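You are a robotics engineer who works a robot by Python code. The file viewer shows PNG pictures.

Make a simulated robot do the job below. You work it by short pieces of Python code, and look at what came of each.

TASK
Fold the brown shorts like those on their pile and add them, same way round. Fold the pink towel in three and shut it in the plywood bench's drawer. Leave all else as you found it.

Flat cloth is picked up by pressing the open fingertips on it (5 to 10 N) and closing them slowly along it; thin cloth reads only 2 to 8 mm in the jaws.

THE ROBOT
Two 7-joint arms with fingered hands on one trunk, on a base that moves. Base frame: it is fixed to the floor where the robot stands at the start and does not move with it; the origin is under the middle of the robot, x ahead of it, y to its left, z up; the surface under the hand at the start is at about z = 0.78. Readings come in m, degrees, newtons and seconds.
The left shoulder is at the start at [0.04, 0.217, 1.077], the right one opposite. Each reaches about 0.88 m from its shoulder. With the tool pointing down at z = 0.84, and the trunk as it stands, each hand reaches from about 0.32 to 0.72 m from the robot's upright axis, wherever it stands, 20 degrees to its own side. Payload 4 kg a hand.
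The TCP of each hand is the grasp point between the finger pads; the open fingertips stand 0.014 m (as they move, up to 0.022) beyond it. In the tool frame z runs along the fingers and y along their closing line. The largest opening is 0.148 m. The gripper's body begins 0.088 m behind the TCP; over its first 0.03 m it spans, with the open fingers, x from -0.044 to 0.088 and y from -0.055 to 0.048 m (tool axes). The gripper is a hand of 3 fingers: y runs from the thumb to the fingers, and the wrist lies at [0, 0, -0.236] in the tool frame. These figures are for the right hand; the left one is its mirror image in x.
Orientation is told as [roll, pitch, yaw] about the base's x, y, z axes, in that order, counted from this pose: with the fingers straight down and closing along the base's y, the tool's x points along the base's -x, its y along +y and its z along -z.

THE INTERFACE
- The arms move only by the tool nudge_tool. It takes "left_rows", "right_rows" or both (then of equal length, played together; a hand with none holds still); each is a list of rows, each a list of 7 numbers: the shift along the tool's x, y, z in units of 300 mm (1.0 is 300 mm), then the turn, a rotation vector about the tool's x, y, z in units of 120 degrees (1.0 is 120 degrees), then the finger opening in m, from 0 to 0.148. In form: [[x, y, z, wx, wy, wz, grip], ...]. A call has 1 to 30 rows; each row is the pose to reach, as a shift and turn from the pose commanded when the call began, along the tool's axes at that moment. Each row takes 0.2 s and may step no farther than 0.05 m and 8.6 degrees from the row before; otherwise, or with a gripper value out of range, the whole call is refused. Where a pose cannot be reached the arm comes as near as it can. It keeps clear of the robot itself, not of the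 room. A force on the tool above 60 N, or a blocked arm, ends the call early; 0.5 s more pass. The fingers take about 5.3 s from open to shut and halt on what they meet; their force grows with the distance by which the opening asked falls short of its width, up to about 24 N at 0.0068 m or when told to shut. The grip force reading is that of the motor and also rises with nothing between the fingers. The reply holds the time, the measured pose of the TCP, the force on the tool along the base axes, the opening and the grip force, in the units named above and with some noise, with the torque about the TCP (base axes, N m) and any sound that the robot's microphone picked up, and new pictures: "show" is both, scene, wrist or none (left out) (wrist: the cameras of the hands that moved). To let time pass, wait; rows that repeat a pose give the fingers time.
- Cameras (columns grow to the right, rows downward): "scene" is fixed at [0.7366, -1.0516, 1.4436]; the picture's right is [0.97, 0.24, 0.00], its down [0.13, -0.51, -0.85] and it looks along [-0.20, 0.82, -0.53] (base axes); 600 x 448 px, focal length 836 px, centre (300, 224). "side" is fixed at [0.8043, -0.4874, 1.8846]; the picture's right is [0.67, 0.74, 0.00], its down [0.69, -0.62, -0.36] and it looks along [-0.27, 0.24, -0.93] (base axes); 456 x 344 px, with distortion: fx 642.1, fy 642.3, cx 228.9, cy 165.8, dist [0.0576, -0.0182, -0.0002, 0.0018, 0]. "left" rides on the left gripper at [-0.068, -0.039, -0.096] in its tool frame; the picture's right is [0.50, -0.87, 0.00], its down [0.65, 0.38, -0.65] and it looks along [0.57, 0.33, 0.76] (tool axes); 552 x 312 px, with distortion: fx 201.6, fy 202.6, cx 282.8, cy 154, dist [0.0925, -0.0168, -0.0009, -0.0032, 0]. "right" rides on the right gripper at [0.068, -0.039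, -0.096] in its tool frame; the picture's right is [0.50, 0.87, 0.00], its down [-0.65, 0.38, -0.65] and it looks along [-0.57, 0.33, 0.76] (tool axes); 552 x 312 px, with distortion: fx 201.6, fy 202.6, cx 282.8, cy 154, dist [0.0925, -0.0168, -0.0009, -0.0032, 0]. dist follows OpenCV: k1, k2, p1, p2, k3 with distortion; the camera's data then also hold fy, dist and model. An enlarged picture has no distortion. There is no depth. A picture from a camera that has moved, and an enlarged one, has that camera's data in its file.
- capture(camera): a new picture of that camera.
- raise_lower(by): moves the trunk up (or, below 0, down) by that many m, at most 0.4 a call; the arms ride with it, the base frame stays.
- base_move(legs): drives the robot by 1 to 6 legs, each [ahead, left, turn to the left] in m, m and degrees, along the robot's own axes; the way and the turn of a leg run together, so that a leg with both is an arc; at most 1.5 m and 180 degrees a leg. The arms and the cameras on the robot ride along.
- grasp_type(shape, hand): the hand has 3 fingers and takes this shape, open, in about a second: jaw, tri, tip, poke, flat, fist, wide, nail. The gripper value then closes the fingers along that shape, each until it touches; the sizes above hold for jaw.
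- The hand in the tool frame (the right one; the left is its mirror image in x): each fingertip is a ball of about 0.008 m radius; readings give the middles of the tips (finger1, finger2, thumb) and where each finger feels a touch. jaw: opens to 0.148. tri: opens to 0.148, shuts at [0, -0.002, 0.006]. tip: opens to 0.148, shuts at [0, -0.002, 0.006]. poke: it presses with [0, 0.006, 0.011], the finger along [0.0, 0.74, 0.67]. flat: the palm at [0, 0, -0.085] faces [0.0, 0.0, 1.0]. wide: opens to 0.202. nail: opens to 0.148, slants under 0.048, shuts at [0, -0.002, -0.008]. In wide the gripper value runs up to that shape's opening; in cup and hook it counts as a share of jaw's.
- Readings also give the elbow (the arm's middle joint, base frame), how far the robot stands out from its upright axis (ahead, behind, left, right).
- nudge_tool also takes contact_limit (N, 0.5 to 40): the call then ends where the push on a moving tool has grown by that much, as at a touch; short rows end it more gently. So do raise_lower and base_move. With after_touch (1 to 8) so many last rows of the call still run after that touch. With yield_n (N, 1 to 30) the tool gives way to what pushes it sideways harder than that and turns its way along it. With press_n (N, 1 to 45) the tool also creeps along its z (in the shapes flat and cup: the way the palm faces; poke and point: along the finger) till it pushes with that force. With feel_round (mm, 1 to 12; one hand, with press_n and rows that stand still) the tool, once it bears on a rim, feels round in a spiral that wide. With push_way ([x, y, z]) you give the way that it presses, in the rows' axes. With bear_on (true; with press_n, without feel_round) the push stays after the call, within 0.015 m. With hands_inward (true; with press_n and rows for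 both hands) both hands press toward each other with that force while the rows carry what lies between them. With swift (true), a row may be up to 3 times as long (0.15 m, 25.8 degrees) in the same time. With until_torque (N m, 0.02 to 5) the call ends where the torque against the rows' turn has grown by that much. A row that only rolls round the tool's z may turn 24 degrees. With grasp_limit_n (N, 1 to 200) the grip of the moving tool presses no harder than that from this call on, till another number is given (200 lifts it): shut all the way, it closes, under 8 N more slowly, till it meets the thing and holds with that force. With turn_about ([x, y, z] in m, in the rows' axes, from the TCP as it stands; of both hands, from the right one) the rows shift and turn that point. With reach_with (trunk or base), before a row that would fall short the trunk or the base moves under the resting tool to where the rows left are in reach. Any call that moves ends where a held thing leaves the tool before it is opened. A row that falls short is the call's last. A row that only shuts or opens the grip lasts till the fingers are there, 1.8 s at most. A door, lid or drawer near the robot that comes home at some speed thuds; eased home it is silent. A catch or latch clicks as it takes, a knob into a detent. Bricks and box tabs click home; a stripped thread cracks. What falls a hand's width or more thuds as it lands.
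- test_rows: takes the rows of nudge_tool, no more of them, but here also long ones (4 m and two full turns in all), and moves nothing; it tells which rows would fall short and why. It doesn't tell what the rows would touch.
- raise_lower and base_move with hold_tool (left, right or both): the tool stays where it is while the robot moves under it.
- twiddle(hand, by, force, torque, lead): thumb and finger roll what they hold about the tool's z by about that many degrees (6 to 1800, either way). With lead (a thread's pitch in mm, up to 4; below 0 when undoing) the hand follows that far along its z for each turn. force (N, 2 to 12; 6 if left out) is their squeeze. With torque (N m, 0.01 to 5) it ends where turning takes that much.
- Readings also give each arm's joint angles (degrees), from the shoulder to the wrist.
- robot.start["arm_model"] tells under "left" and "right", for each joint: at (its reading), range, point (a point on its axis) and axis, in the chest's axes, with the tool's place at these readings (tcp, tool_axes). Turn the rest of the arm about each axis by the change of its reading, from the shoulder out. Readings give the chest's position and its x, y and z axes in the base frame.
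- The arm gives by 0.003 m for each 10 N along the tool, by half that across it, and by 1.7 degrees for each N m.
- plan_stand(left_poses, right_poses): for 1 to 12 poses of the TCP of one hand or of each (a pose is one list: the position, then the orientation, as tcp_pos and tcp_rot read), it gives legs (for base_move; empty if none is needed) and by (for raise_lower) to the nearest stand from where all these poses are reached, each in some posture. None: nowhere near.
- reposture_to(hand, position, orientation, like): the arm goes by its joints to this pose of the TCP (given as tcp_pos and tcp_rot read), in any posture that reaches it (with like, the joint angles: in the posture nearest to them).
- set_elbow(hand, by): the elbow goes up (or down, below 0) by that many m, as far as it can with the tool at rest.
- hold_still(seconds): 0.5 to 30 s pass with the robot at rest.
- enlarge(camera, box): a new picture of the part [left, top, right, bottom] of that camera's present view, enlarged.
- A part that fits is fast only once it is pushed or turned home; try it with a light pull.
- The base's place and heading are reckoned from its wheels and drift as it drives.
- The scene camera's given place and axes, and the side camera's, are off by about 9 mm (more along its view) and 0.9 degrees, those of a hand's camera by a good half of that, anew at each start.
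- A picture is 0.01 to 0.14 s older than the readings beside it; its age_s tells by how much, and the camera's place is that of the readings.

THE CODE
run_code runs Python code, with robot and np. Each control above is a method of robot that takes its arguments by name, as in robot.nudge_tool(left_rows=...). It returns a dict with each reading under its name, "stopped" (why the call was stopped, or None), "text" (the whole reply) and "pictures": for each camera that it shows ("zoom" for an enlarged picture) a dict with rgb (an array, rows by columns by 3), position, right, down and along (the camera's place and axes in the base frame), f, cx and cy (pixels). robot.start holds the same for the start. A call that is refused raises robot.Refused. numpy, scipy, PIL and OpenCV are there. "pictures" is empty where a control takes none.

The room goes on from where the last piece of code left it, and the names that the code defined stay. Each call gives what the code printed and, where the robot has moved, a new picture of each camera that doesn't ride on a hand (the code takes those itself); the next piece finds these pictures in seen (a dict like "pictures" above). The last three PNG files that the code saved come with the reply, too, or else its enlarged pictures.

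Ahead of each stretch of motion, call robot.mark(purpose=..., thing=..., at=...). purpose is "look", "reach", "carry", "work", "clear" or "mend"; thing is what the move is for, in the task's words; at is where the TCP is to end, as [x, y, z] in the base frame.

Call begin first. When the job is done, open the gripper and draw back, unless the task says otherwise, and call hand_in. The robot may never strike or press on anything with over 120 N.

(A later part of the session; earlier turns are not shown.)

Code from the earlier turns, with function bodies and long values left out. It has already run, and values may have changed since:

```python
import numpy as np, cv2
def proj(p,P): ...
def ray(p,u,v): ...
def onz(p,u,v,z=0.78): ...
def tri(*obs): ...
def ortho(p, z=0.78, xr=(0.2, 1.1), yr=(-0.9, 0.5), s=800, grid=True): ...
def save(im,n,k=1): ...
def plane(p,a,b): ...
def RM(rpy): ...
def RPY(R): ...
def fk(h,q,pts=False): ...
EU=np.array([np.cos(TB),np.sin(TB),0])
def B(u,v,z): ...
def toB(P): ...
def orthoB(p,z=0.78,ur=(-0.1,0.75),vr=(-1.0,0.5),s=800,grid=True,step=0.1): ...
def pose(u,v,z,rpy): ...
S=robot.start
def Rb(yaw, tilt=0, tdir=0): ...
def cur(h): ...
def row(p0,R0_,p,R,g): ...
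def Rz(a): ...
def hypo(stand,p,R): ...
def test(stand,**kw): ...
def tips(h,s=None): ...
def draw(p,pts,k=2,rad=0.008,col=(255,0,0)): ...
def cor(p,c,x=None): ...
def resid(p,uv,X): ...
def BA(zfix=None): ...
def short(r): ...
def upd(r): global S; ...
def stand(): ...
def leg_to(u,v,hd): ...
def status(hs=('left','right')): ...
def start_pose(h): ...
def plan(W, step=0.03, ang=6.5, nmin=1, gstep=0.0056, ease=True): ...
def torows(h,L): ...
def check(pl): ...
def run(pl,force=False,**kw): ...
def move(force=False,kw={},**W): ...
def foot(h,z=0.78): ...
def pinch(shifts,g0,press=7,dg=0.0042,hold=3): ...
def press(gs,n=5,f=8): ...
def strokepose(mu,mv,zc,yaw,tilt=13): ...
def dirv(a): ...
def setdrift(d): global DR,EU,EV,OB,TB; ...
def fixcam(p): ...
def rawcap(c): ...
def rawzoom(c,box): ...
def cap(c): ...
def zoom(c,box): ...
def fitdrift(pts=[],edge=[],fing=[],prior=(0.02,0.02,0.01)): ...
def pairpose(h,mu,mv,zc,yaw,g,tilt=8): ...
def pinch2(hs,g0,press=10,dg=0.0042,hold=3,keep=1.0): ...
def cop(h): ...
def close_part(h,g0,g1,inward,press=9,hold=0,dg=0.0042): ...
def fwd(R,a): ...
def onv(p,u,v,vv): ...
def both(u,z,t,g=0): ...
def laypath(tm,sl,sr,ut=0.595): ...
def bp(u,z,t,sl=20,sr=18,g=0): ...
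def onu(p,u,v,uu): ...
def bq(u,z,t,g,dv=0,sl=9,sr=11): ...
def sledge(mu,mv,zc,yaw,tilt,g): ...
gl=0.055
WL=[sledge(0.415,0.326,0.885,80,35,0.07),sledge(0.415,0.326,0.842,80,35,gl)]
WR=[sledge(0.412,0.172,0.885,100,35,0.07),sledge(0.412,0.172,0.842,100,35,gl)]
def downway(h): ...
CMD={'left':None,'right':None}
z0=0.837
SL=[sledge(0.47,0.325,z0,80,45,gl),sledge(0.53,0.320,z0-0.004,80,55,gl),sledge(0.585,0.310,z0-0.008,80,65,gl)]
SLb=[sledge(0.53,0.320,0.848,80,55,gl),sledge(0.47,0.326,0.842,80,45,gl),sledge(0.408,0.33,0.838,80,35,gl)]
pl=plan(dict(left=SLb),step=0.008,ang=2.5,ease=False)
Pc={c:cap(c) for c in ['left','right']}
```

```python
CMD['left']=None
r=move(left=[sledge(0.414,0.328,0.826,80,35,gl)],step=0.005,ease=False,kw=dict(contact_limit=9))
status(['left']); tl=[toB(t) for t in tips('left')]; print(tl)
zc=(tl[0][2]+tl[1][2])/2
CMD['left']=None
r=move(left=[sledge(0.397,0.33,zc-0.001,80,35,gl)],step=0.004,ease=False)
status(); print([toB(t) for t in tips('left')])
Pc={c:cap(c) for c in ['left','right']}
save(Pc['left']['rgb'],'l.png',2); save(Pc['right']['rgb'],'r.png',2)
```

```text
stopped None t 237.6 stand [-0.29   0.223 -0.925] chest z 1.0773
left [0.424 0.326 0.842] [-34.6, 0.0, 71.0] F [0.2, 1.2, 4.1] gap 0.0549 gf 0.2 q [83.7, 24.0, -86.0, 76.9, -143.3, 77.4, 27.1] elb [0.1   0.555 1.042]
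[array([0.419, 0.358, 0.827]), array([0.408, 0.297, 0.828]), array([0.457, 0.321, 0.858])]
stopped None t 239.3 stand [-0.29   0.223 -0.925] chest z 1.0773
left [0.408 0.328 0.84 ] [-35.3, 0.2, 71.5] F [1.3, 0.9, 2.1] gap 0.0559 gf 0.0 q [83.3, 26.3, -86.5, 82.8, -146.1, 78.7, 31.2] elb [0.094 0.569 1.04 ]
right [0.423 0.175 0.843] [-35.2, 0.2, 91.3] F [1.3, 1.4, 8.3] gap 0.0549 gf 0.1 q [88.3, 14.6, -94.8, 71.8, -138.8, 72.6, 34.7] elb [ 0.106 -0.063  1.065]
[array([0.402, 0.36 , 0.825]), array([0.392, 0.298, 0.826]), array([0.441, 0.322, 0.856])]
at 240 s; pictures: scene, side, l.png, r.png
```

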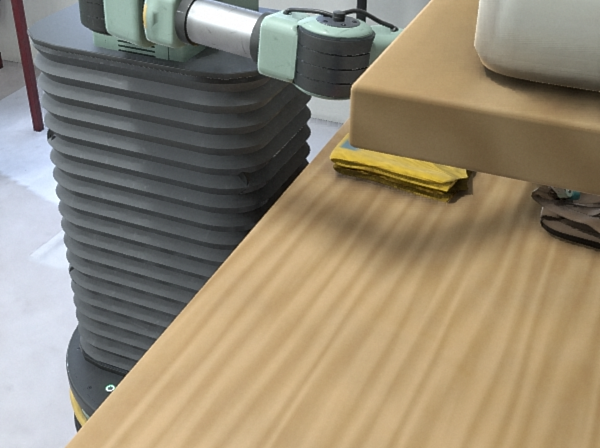

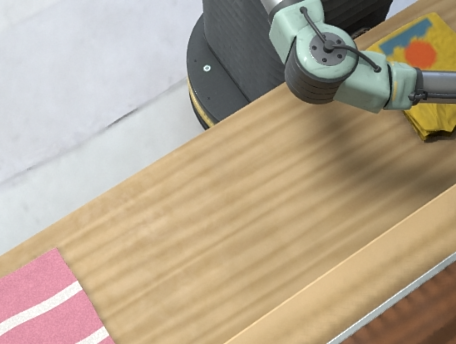

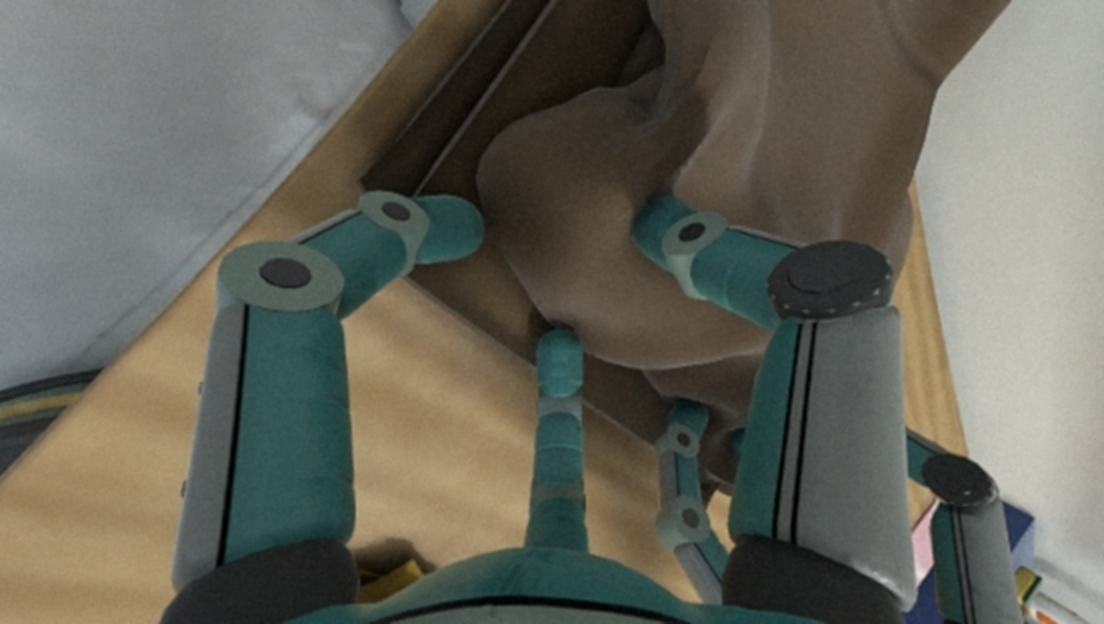

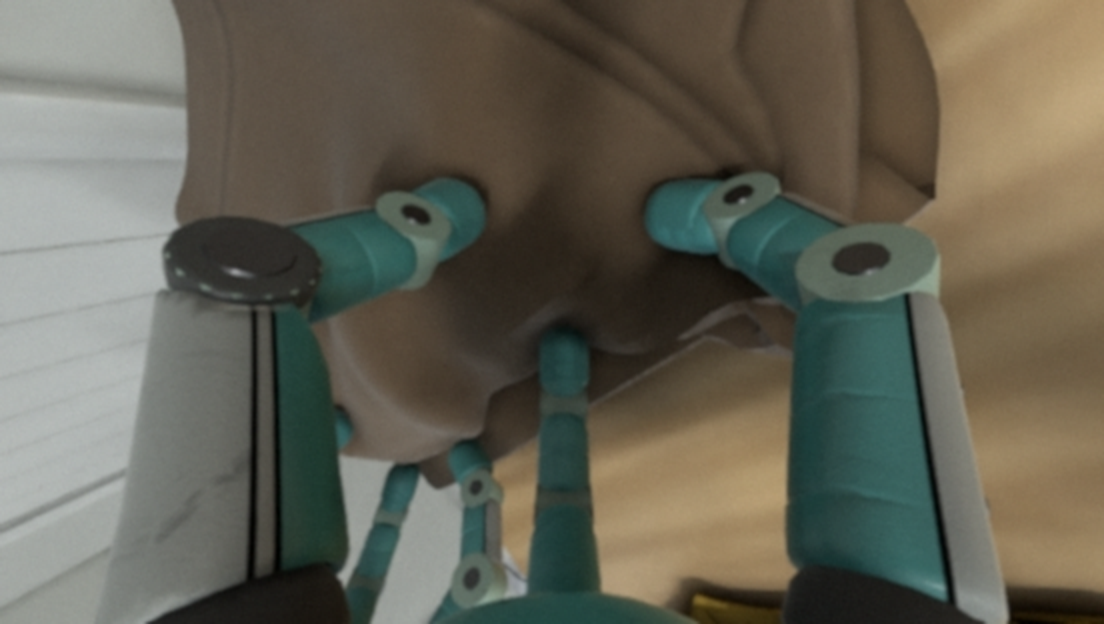

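```python
CMD={'left':None,'right':None}
pl_,Rl=cur('left'); pr_,Rr=cur('right')
r=move(left=[(pl_+[0,0,0.05]-0.01*EU,Rl,0.07),(B(0.41,0.37,0.965),Rb(135,30,-45),0.125)],right=[(pr_+[0,0,0.05],Rr,0.07),(B(0.42,0.10,0.965),Rb(40,30,50),0.125)],step=0.02,ang=6)
status()
Pc={c:cap(c) for c in ['left','right']}
Zl=zoom('left',[150,0,420,200]); Zr=zoom('right',[150,0,420,200])
save(Zl['rgb'],'l.png',2); save(Zr['rgb'],'r.png',2)
kw=dict(z=0.825,ur=(0.3,0.72),vr=(0.0,0.42),s=1500,step=0.05)
save(np.hstack([orthoB(Pc[c],**kw) for c in ['left','right']]),'z3.png')
```

```text
stopped None t 243.3 stand [-0.29   0.223 -0.925] chest z 1.0773
left [0.411 0.37  0.965] [-0.1, 29.9, 125.9] F [-0.5, 0.5, 2.5] gap 0.1239 gf 0.1 q [89.2, 28.5, -67.6, 65.4, -124.7, 95.6, 52.2] elb [0.09  0.583 1.085]
right [0.421 0.099 0.96 ] [5.9, -29.3, 29.7] F [0.8, 0.4, 0.4] gap 0.1237 gf 0.2 q [92.8, 21.7, -75.2, 54.7, -114.4, 90.4, 54.6] elb [ 0.094 -0.107  1.103]
at 243 s; pictures: scene, side, l.png, r.png, z3.png
```

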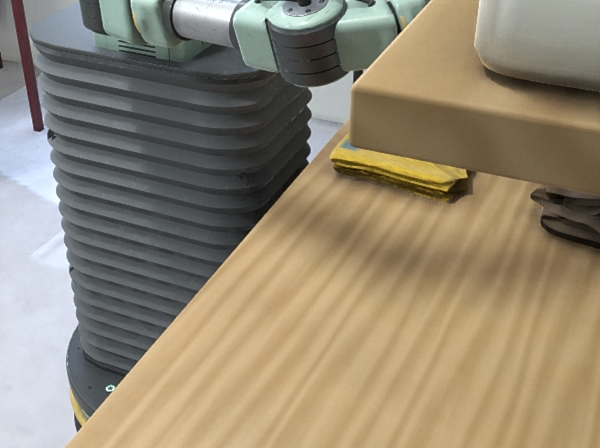

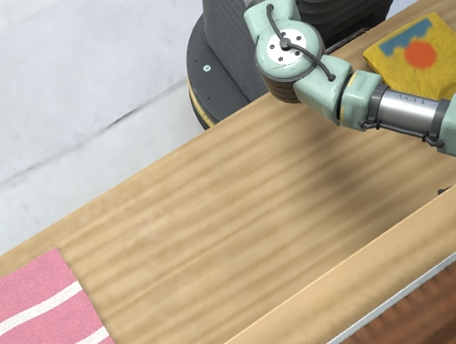

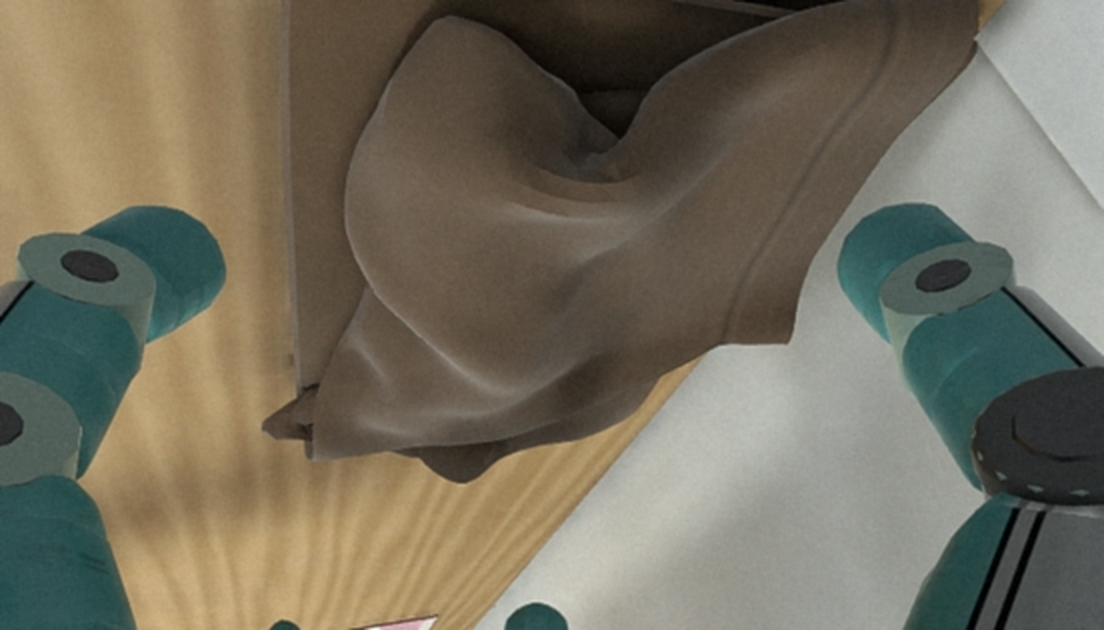

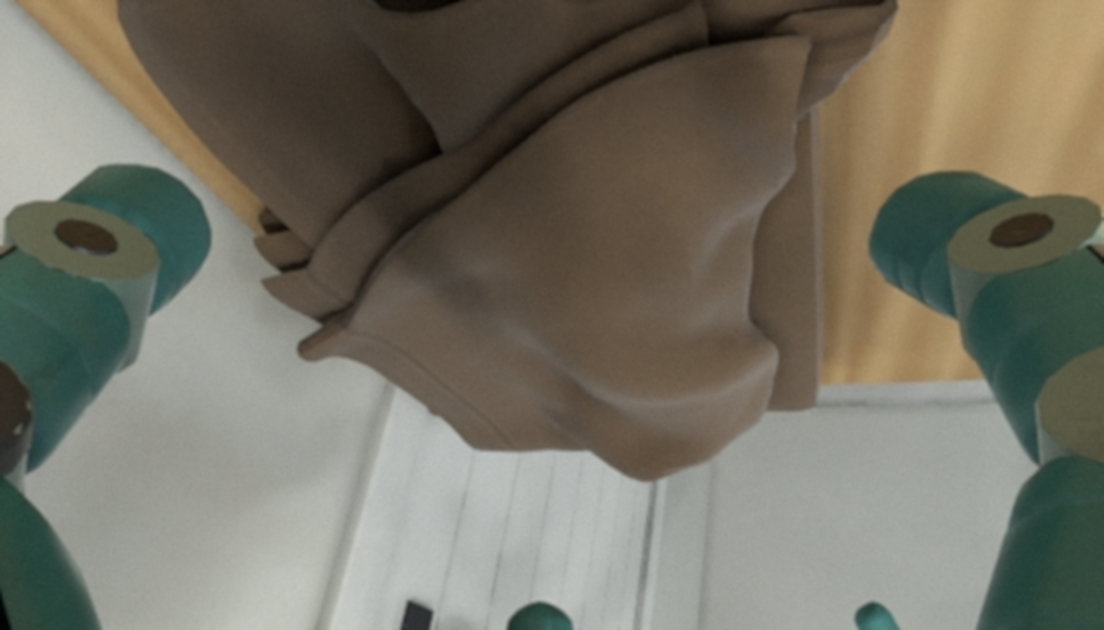

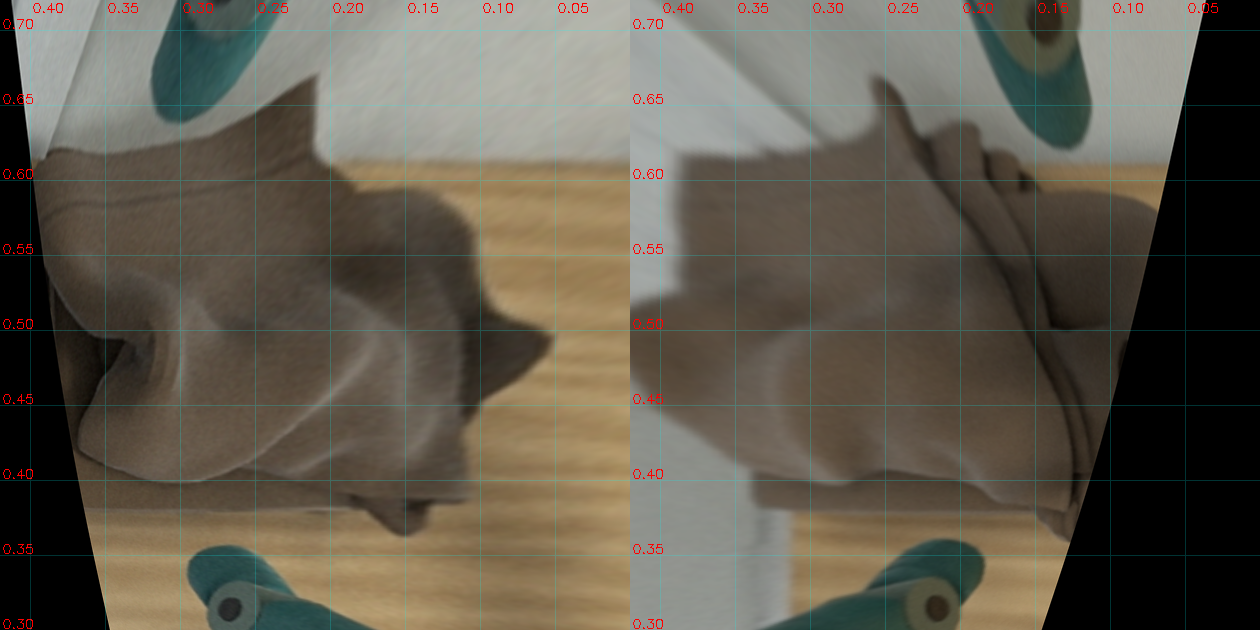

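```python
for n,a,b in [('nearL',(445,17),(765,412)),('bulge',(520,215),(650,480)),('waistL',(978,45),(475,448))]:
    X,e=tri((Zl,a[0]/2,a[1]/2),(Zr,b[0]/2,b[1]/2)); print(n,toB(X),round(e[0],4))
robot.mark(purpose='mend',thing='brown shorts',at=[float(x) for x in B(0.425,0.32,0.84)])
r=move(left=[sledge(0.485,0.312,0.895,80,40,gl)],step=0.02,ang=6)
r=move(left=[sledge(0.478,0.313,0.862,80,38,gl),sledge(0.452,0.317,0.834,80,34,gl),sledge(0.418,0.322,0.828,80,30,gl)],step=0.005,ease=False,kw=dict(contact_limit=14))
status(['left']); print([toB(t) for t in tips('left')])
Pc={c:cap(c) for c in ['left','right']}
save(Pc['left']['rgb'],'l.png',2); save(zoom('right',[150,0,420,200])['rgb'],'r.png',2)
```

```text
nearL [0.417 0.363 0.816] 0.0084
bulge [0.455 0.332 0.866] 0.0104
waistL [0.617 0.389 0.825] 0.0012
stopped None t 252.6 stand [-0.29   0.223 -0.925] chest z 1.0773
left [0.431 0.32  0.844] [-30.0, 0.0, 71.3] F [4.8, -0.5, 6.4] gap 0.0538 gf 0.1 q [85.6, 20.5, -86.6, 69.5, -137.8, 79.8, 21.3] elb [0.107 0.533 1.053]
[array([0.424, 0.352, 0.83 ]), array([0.414, 0.29 , 0.829]), array([0.464, 0.313, 0.855])]
at 253 s; pictures: scene, side, l.png, r.png
```

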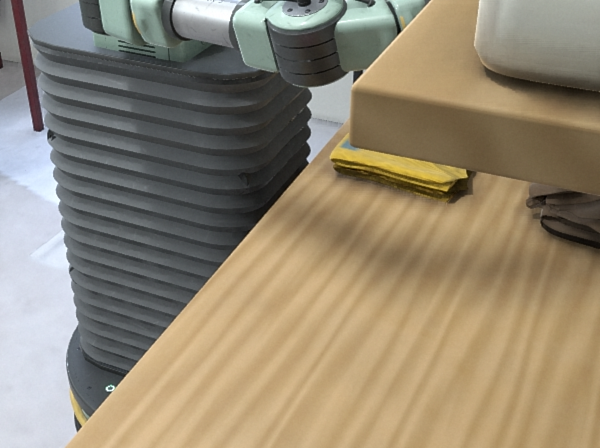

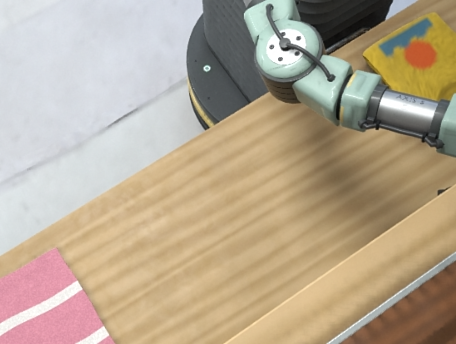

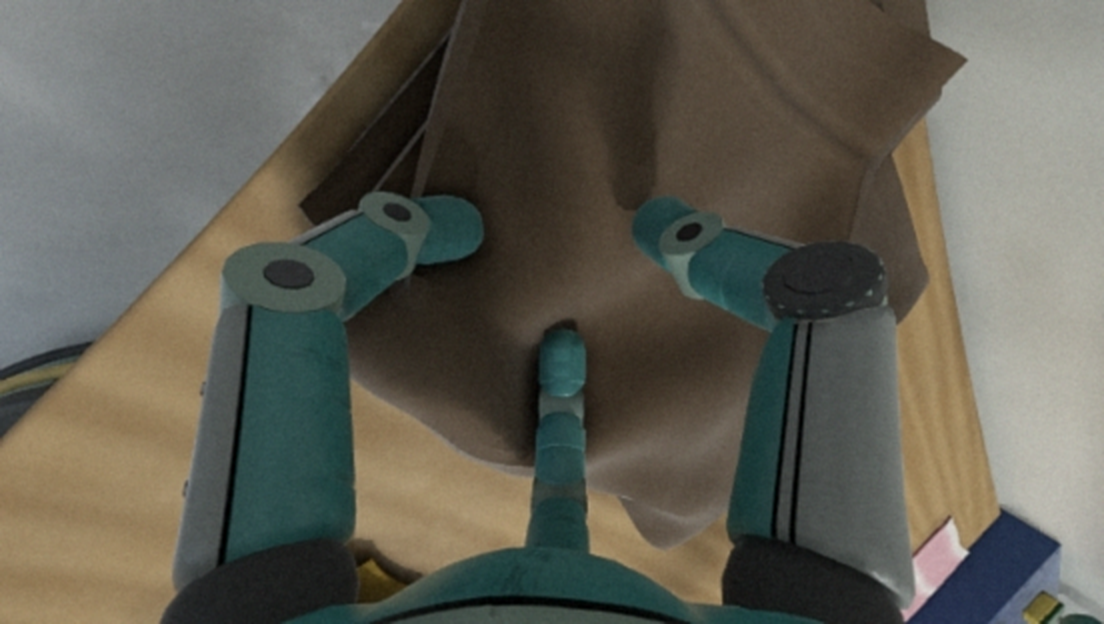

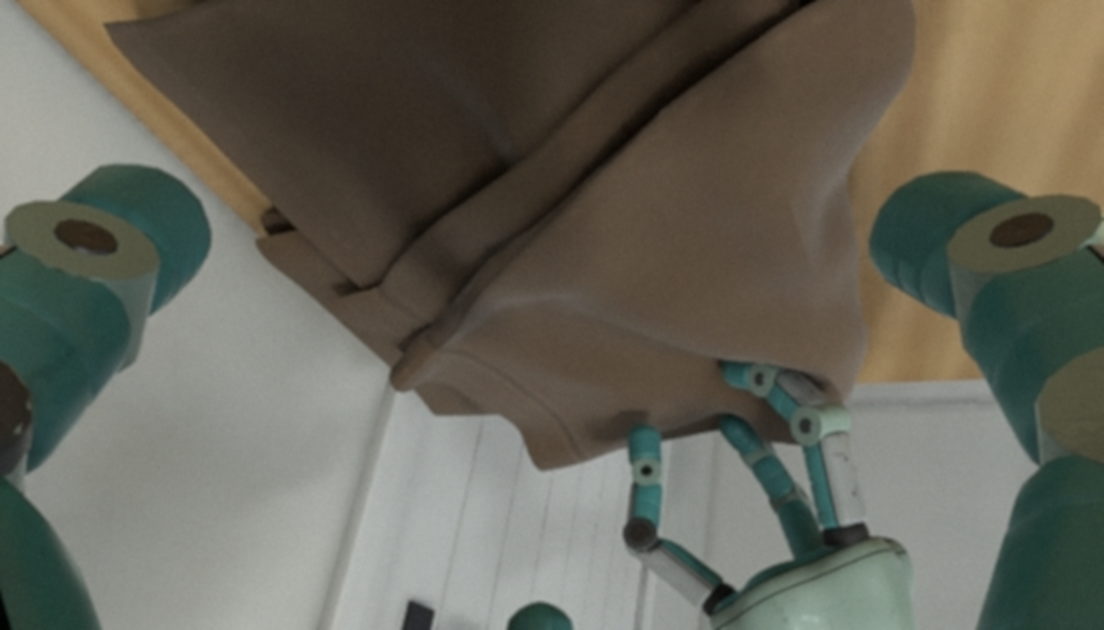

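```python
CMD['left']=None
pl_,Rl=cur('left')
r=move(left=[(pl_+[0,0,0.05],Rl,0.07),(B(0.39,0.37,0.965),Rb(135,30,-45),0.125)],step=0.02,ang=6)
Pc={c:cap(c) for c in ['left','right']}
Zl=zoom('left',[150,0,420,200]); Zr=zoom('right',[150,0,420,200])
save(Zl['rgb'],'l.png',2); save(Zr['rgb'],'r.png',2)
kw=dict(z=0.825,ur=(0.3,0.72),vr=(0.0,0.42),s=1500,step=0.05)
save(np.hstack([orthoB(Pc[c],**kw) for c in ['left','right']]),'z3.png')
```

```text
at 257 s; pictures: scene, side, l.png, r.png, z3.png
```

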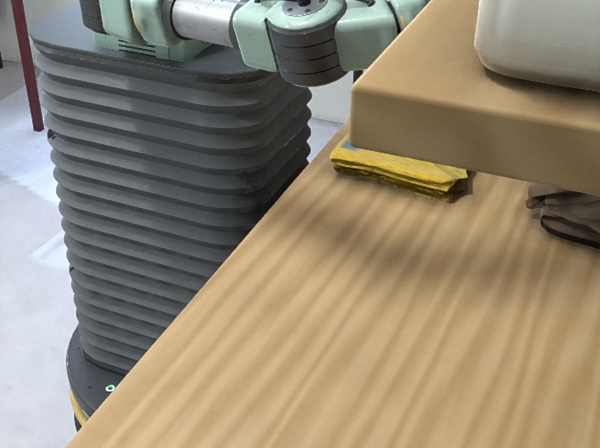

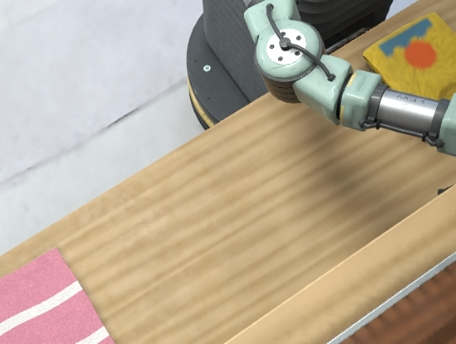

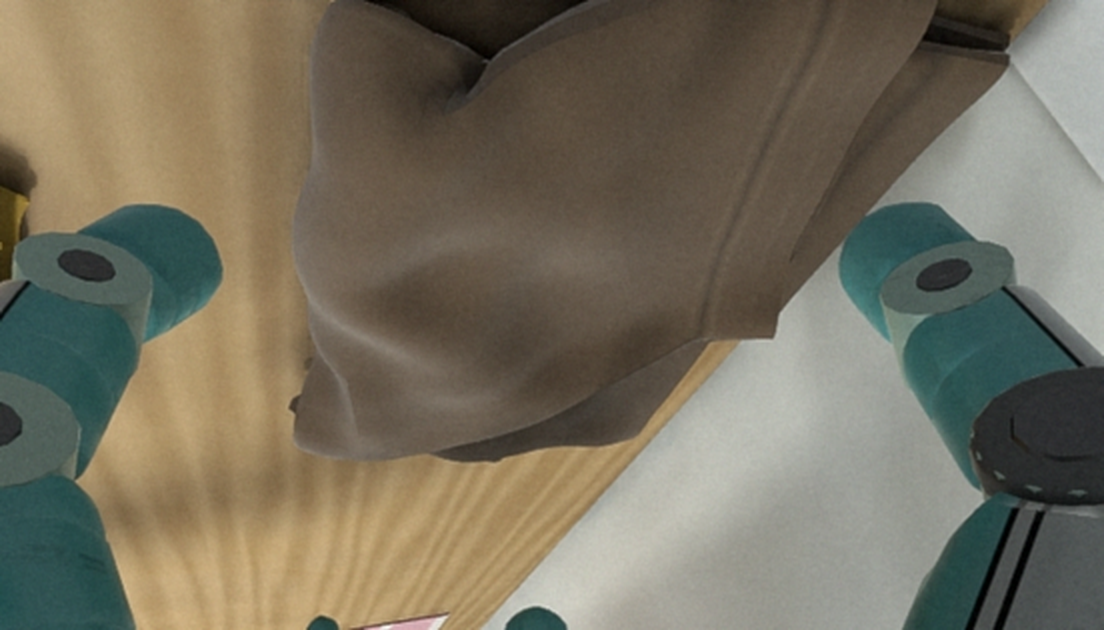

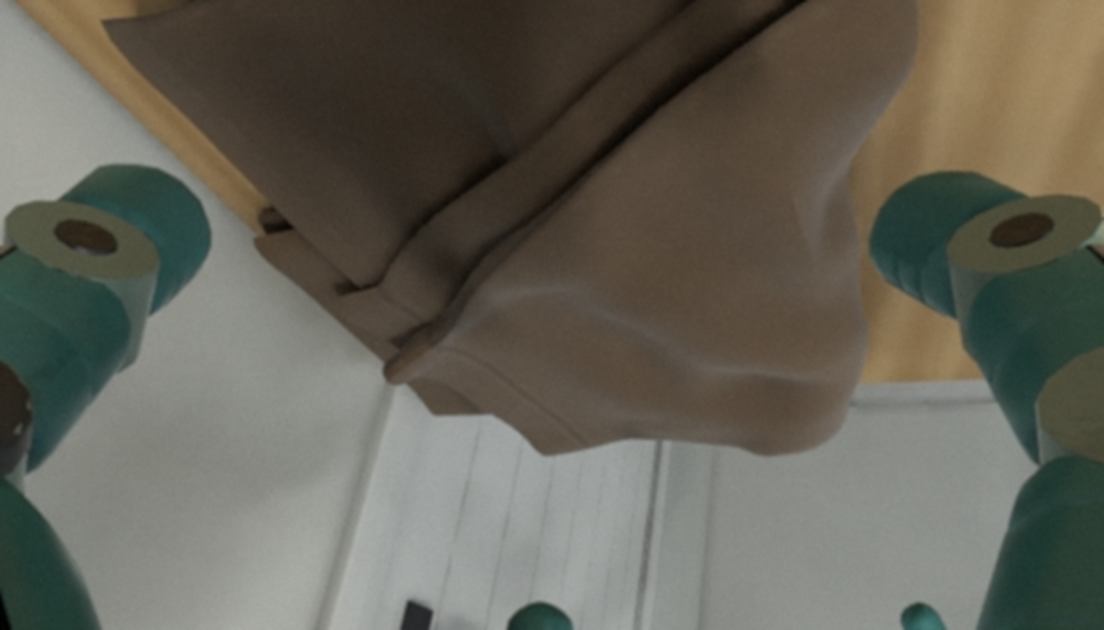

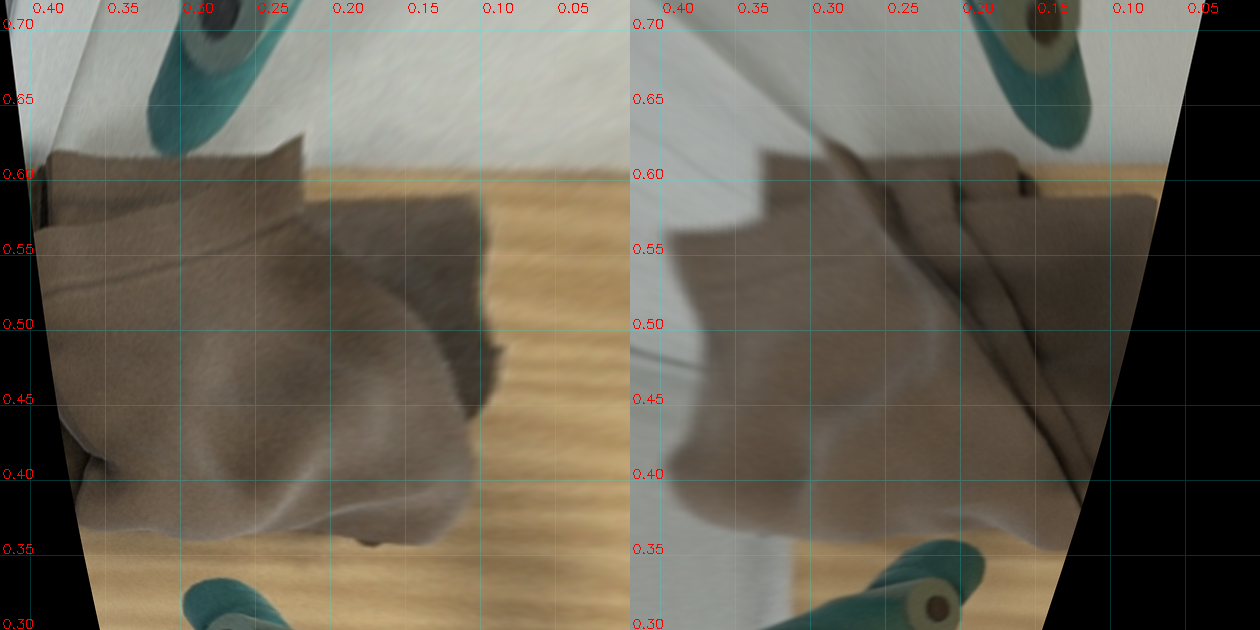

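```python
for n,a,b in [('waistR',(775,337),(388,378))]:
    X,e=tri((Zl,a[0]/2,a[1]/2),(Zr,b[0]/2,b[1]/2)); print(n,toB(X),round(e[0],4))
Pl=Pc['left']; save(Pl['rgb'],'l0.png',2)
robot.mark(purpose='mend',thing='brown shorts',at=[float(x) for x in B(0.575,0.31,0.845)])
A1=[sledge(0.515,0.345,0.885,80,50,gl),sledge(0.522,0.345,0.845,80,50,gl)]
A2=[sledge(0.524,0.345,0.822,80,50,gl)]
A3=[sledge(0.572,0.31,0.823,80,60,gl)]
t=check(plan(dict(left=A1+A2+A3),step=0.02)); print(short(t))
if 'every row' in t['text']:
    r=move(left=A1,step=0.02,ang=6)
    r=move(left=A2,step=0.005,ease=False,kw=dict(contact_limit=4))
    status(['left']); print([toB(t) for t in tips('left')])
    save(cap('left')['rgb'],'l.png',2); save(zoom('right',[150,0,420,200])['rgb'],'r.png',2)
```

```text
waistR [0.595 0.251 0.848] 0.0018
every row is in reach
STOPPED stopped in row 5 (left hand): the force on the tool changed by as much as was asked; the commanded pose now lies on the row's line, as far along as the tool got
stopped stopped in row 5 (left hand): the force on the tool changed by as much as was asked; the commanded pose now lies on the row's line, as far along as the tool got t 262.3 stand [-0.29   0.223 -0.925] chest z 1.0779
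left [0.53  0.343 0.844] [-49.8, 0.0, 71.0] F [0.0, 0.6, 5.0] gap 0.0545 gf 0.0 q [78.1, 17.5, -78.8, 53.5, -145.5, 53.3, 23.3] elb [0.106 0.515 1.011]
[array([0.528, 0.376, 0.826]), array([0.519, 0.315, 0.826]), array([0.558, 0.339, 0.868])]
at 262 s; pictures: scene, side, l0.png, l.png, r.png
```

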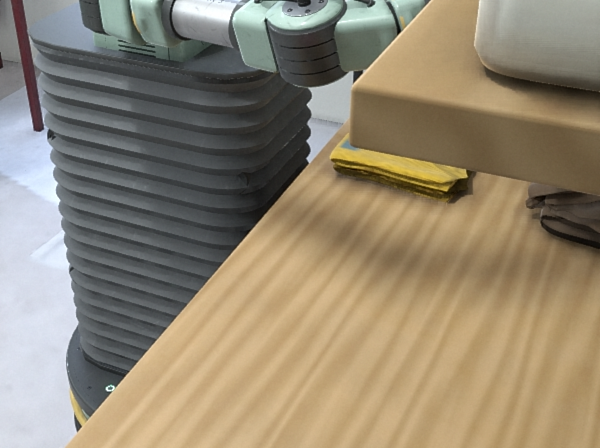

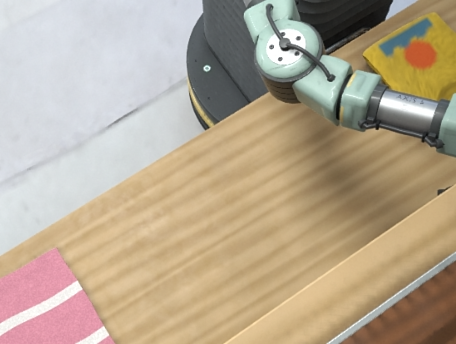

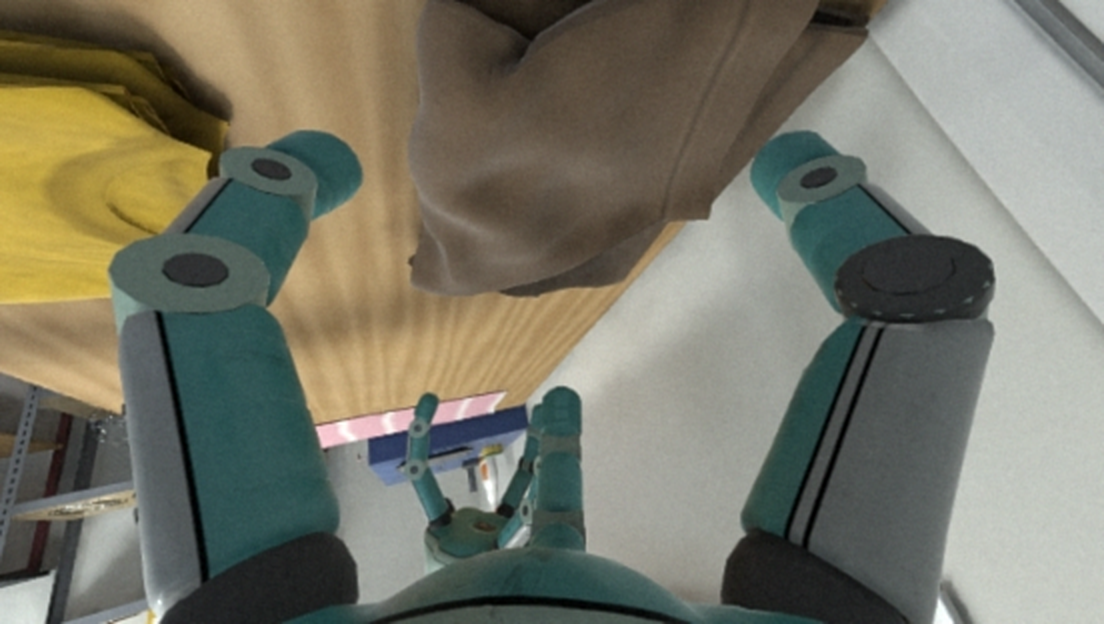

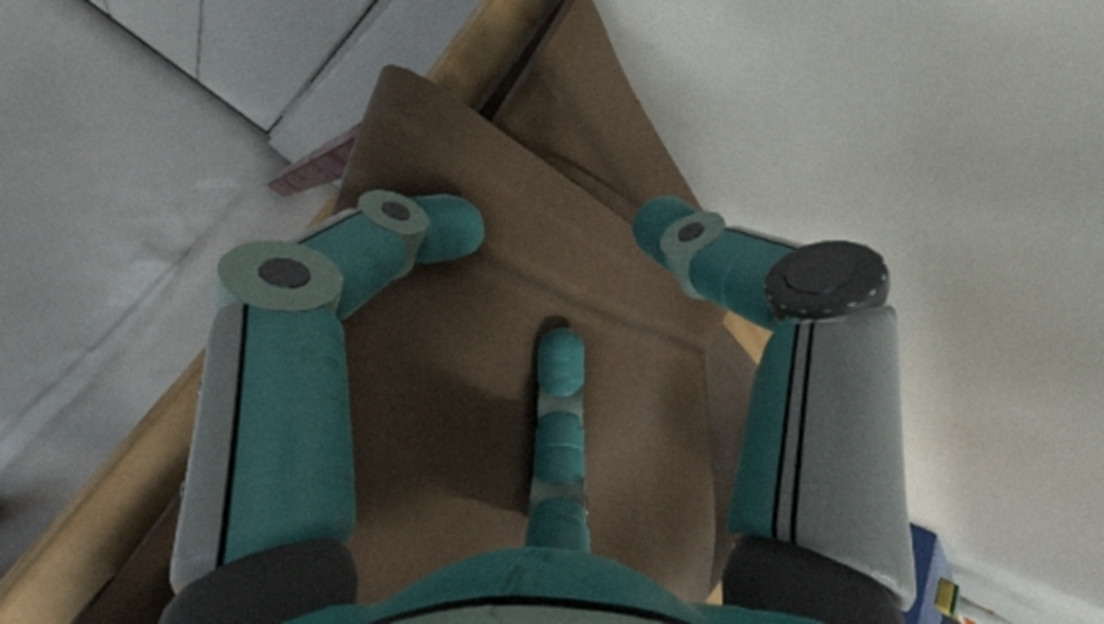

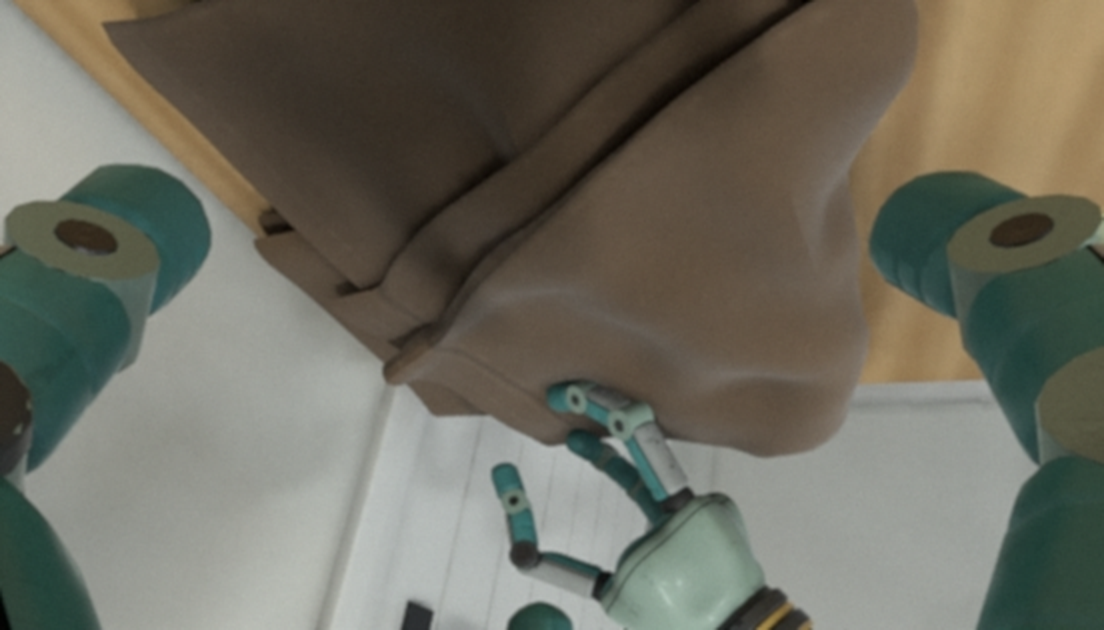

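```python
CMD['left']=None
A3=[sledge(0.570,0.309,0.8248,73,59,gl)]
r=move(left=A3,step=0.005,ease=False,kw=dict(contact_limit=14))
status(['left']); print([toB(t) for t in tips('left')])
save(cap('left')['rgb'],'l.png',2); save(zoom('right',[150,0,420,200])['rgb'],'r.png',2)
save(orthoB(cap('right'),**kw),'z3.png')
```

```text
stopped None t 265.4 stand [-0.29   0.223 -0.925] chest z 1.0779
left [0.575 0.31  0.845] [-59.0, -0.1, 64.3] F [-2.2, 3.2, 8.5] gap 0.0553 gf 0.0 q [76.1, 6.9, -71.7, 30.0, -130.0, 31.8, 4.3] elb [0.111 0.449 1.   ]
[array([0.58 , 0.34 , 0.827]), array([0.562, 0.281, 0.827]), array([0.598, 0.303, 0.873])]
at 268 s; pictures: scene, side, l.png, r.png, z3.png
```

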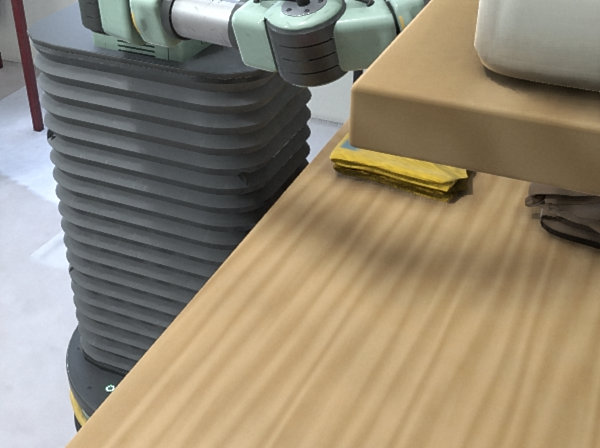

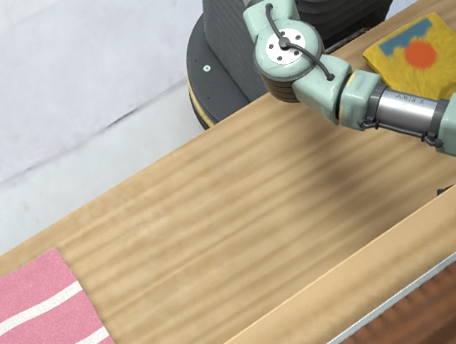

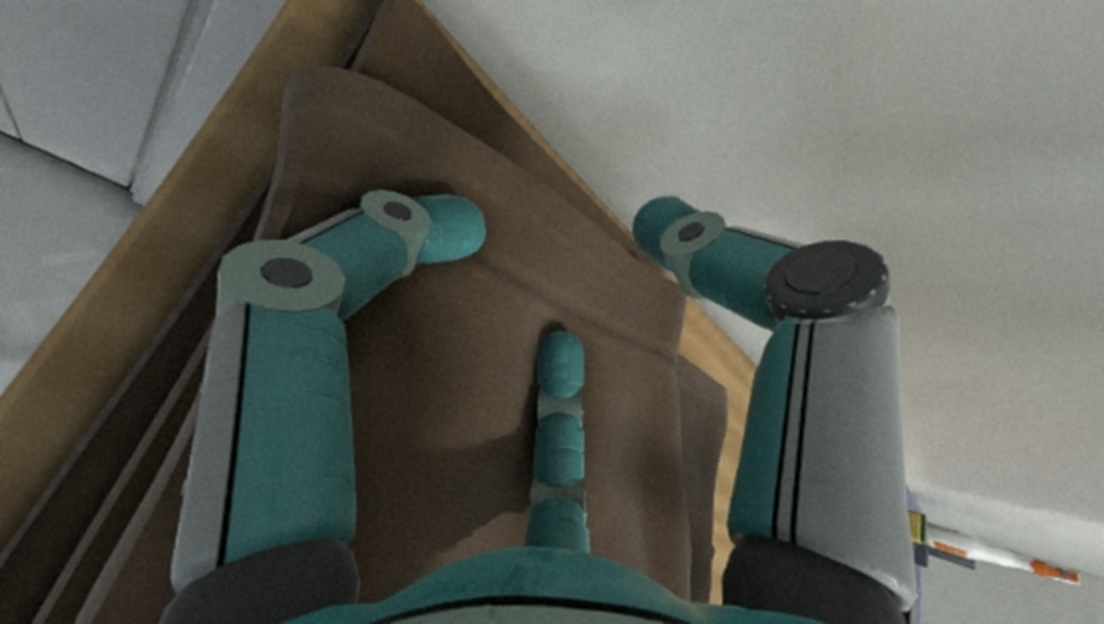

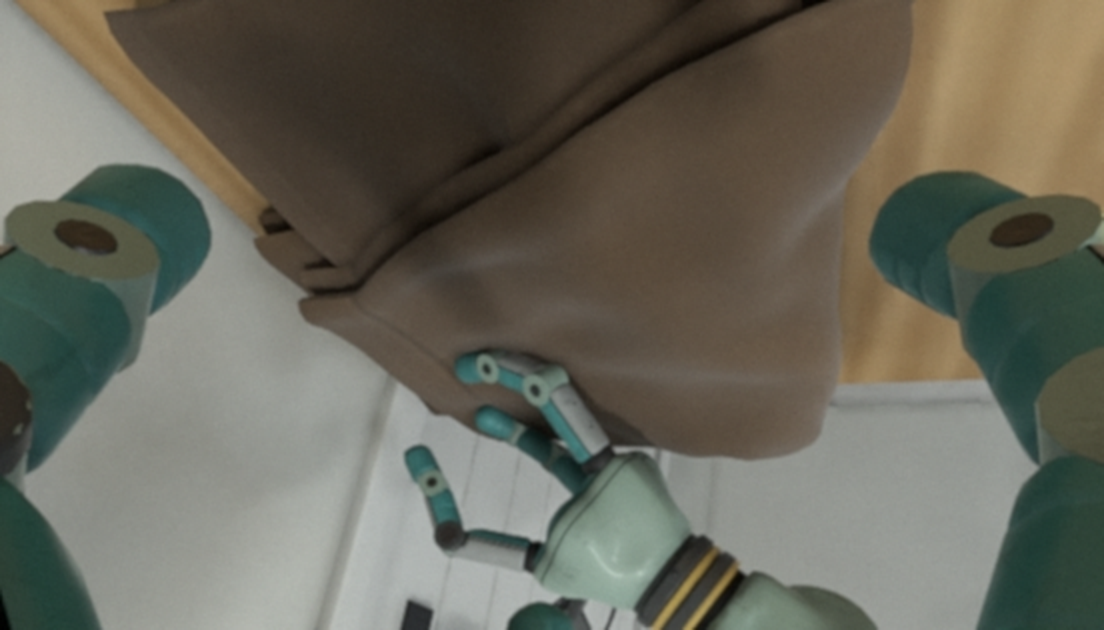

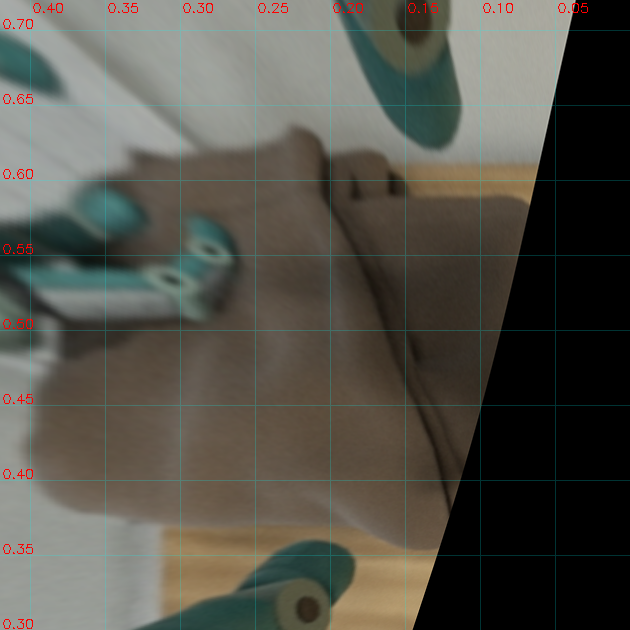

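```python
robot.mark(purpose='work',thing='brown shorts',at=[float(x) for x in B(0.42,0.325,0.84)])
CMD['left']=None
pl_,Rl=cur('left'); pr_,Rr=start_pose('right')
WL=[(pl_+[0,0,0.045]-0.01*EU,Rl,gl),sledge(0.412,0.324,0.885,80,25,gl),sledge(0.412,0.324,0.84,80,25,gl)]
WR=[((pr_+sledge(0.40,0.172,0.885,100,25,0.06)[0])/2,Rb(70,27,30),0.09),sledge(0.40,0.172,0.885,100,25,gl),sledge(0.40,0.172,0.84,100,25,gl)]
r=move(left=WL,right=WR,step=0.016,ang=6)
r=upd(robot.nudge_tool(left_rows=[[0,0,0,0,0,0,gl]]*12,right_rows=[[0,0,0,0,0,0,gl]]*12,press_n=14,push_way=downway('left'))); CMD={'left':None,'right':None}
status(); print([toB(t) for t in tips('left')],[toB(t) for t in tips('right')])
save(np.vstack([cap('left')['rgb'],cap('right')['rgb']]),'l0.png',1.8)
pl_,Rl=cur('left'); pr_,Rr=cur('right')
robot.mark(purpose='clear',thing='brown shorts',at=[float(x) for x in B(0.40,0.35,0.96)])
r=move(left=[(pl_+[0,0,0.05],Rl,0.07),(B(0.40,0.35,0.965),Rb(135,28,-45),0.125)],right=[(pr_+[0,0,0.05],Rr,0.07),(B(0.40,0.12,0.965),Rb(40,28,50),0.125)],step=0.02,ang=6)
Pc={c:cap(c) for c in ['left','right']}
Zl=zoom('left',[150,0,420,200]); Zr=zoom('right',[150,0,420,200])
save(np.vstack([Zl['rgb'],Zr['rgb']]),'l.png',1.9)
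save(np.hstack([orthoB(Pc[c],**kw) for c in ['left','right']]),'z3.png')
```

```text
stopped None t 277.2 stand [-0.29   0.223 -0.925] chest z 1.078
left [0.423 0.32  0.841] [-25.6, 0.4, 71.2] F [0.5, 0.9, 14.7] gap 0.0545 gf 0.0 q [86.6, 18.7, -87.9, 64.9, -132.8, 81.8, 16.7] elb [0.11  0.522 1.059]
right [0.413 0.175 0.84 ] [-25.4, 0.2, 91.0] F [1.1, -0.3, 14.7] gap 0.0549 gf 0.2 q [89.8, 10.3, -94.9, 61.5, -128.1, 78.9, 22.4] elb [ 0.111 -0.035  1.075]
[array([0.416, 0.352, 0.828]), array([0.406, 0.292, 0.83 ]), array([0.459, 0.314, 0.85 ])] [array([0.406, 0.142, 0.827]), array([0.395, 0.202, 0.827]), array([0.448, 0.181, 0.85 ])]
at 282 s; pictures: scene, side, l0.png, l.png, z3.png
```

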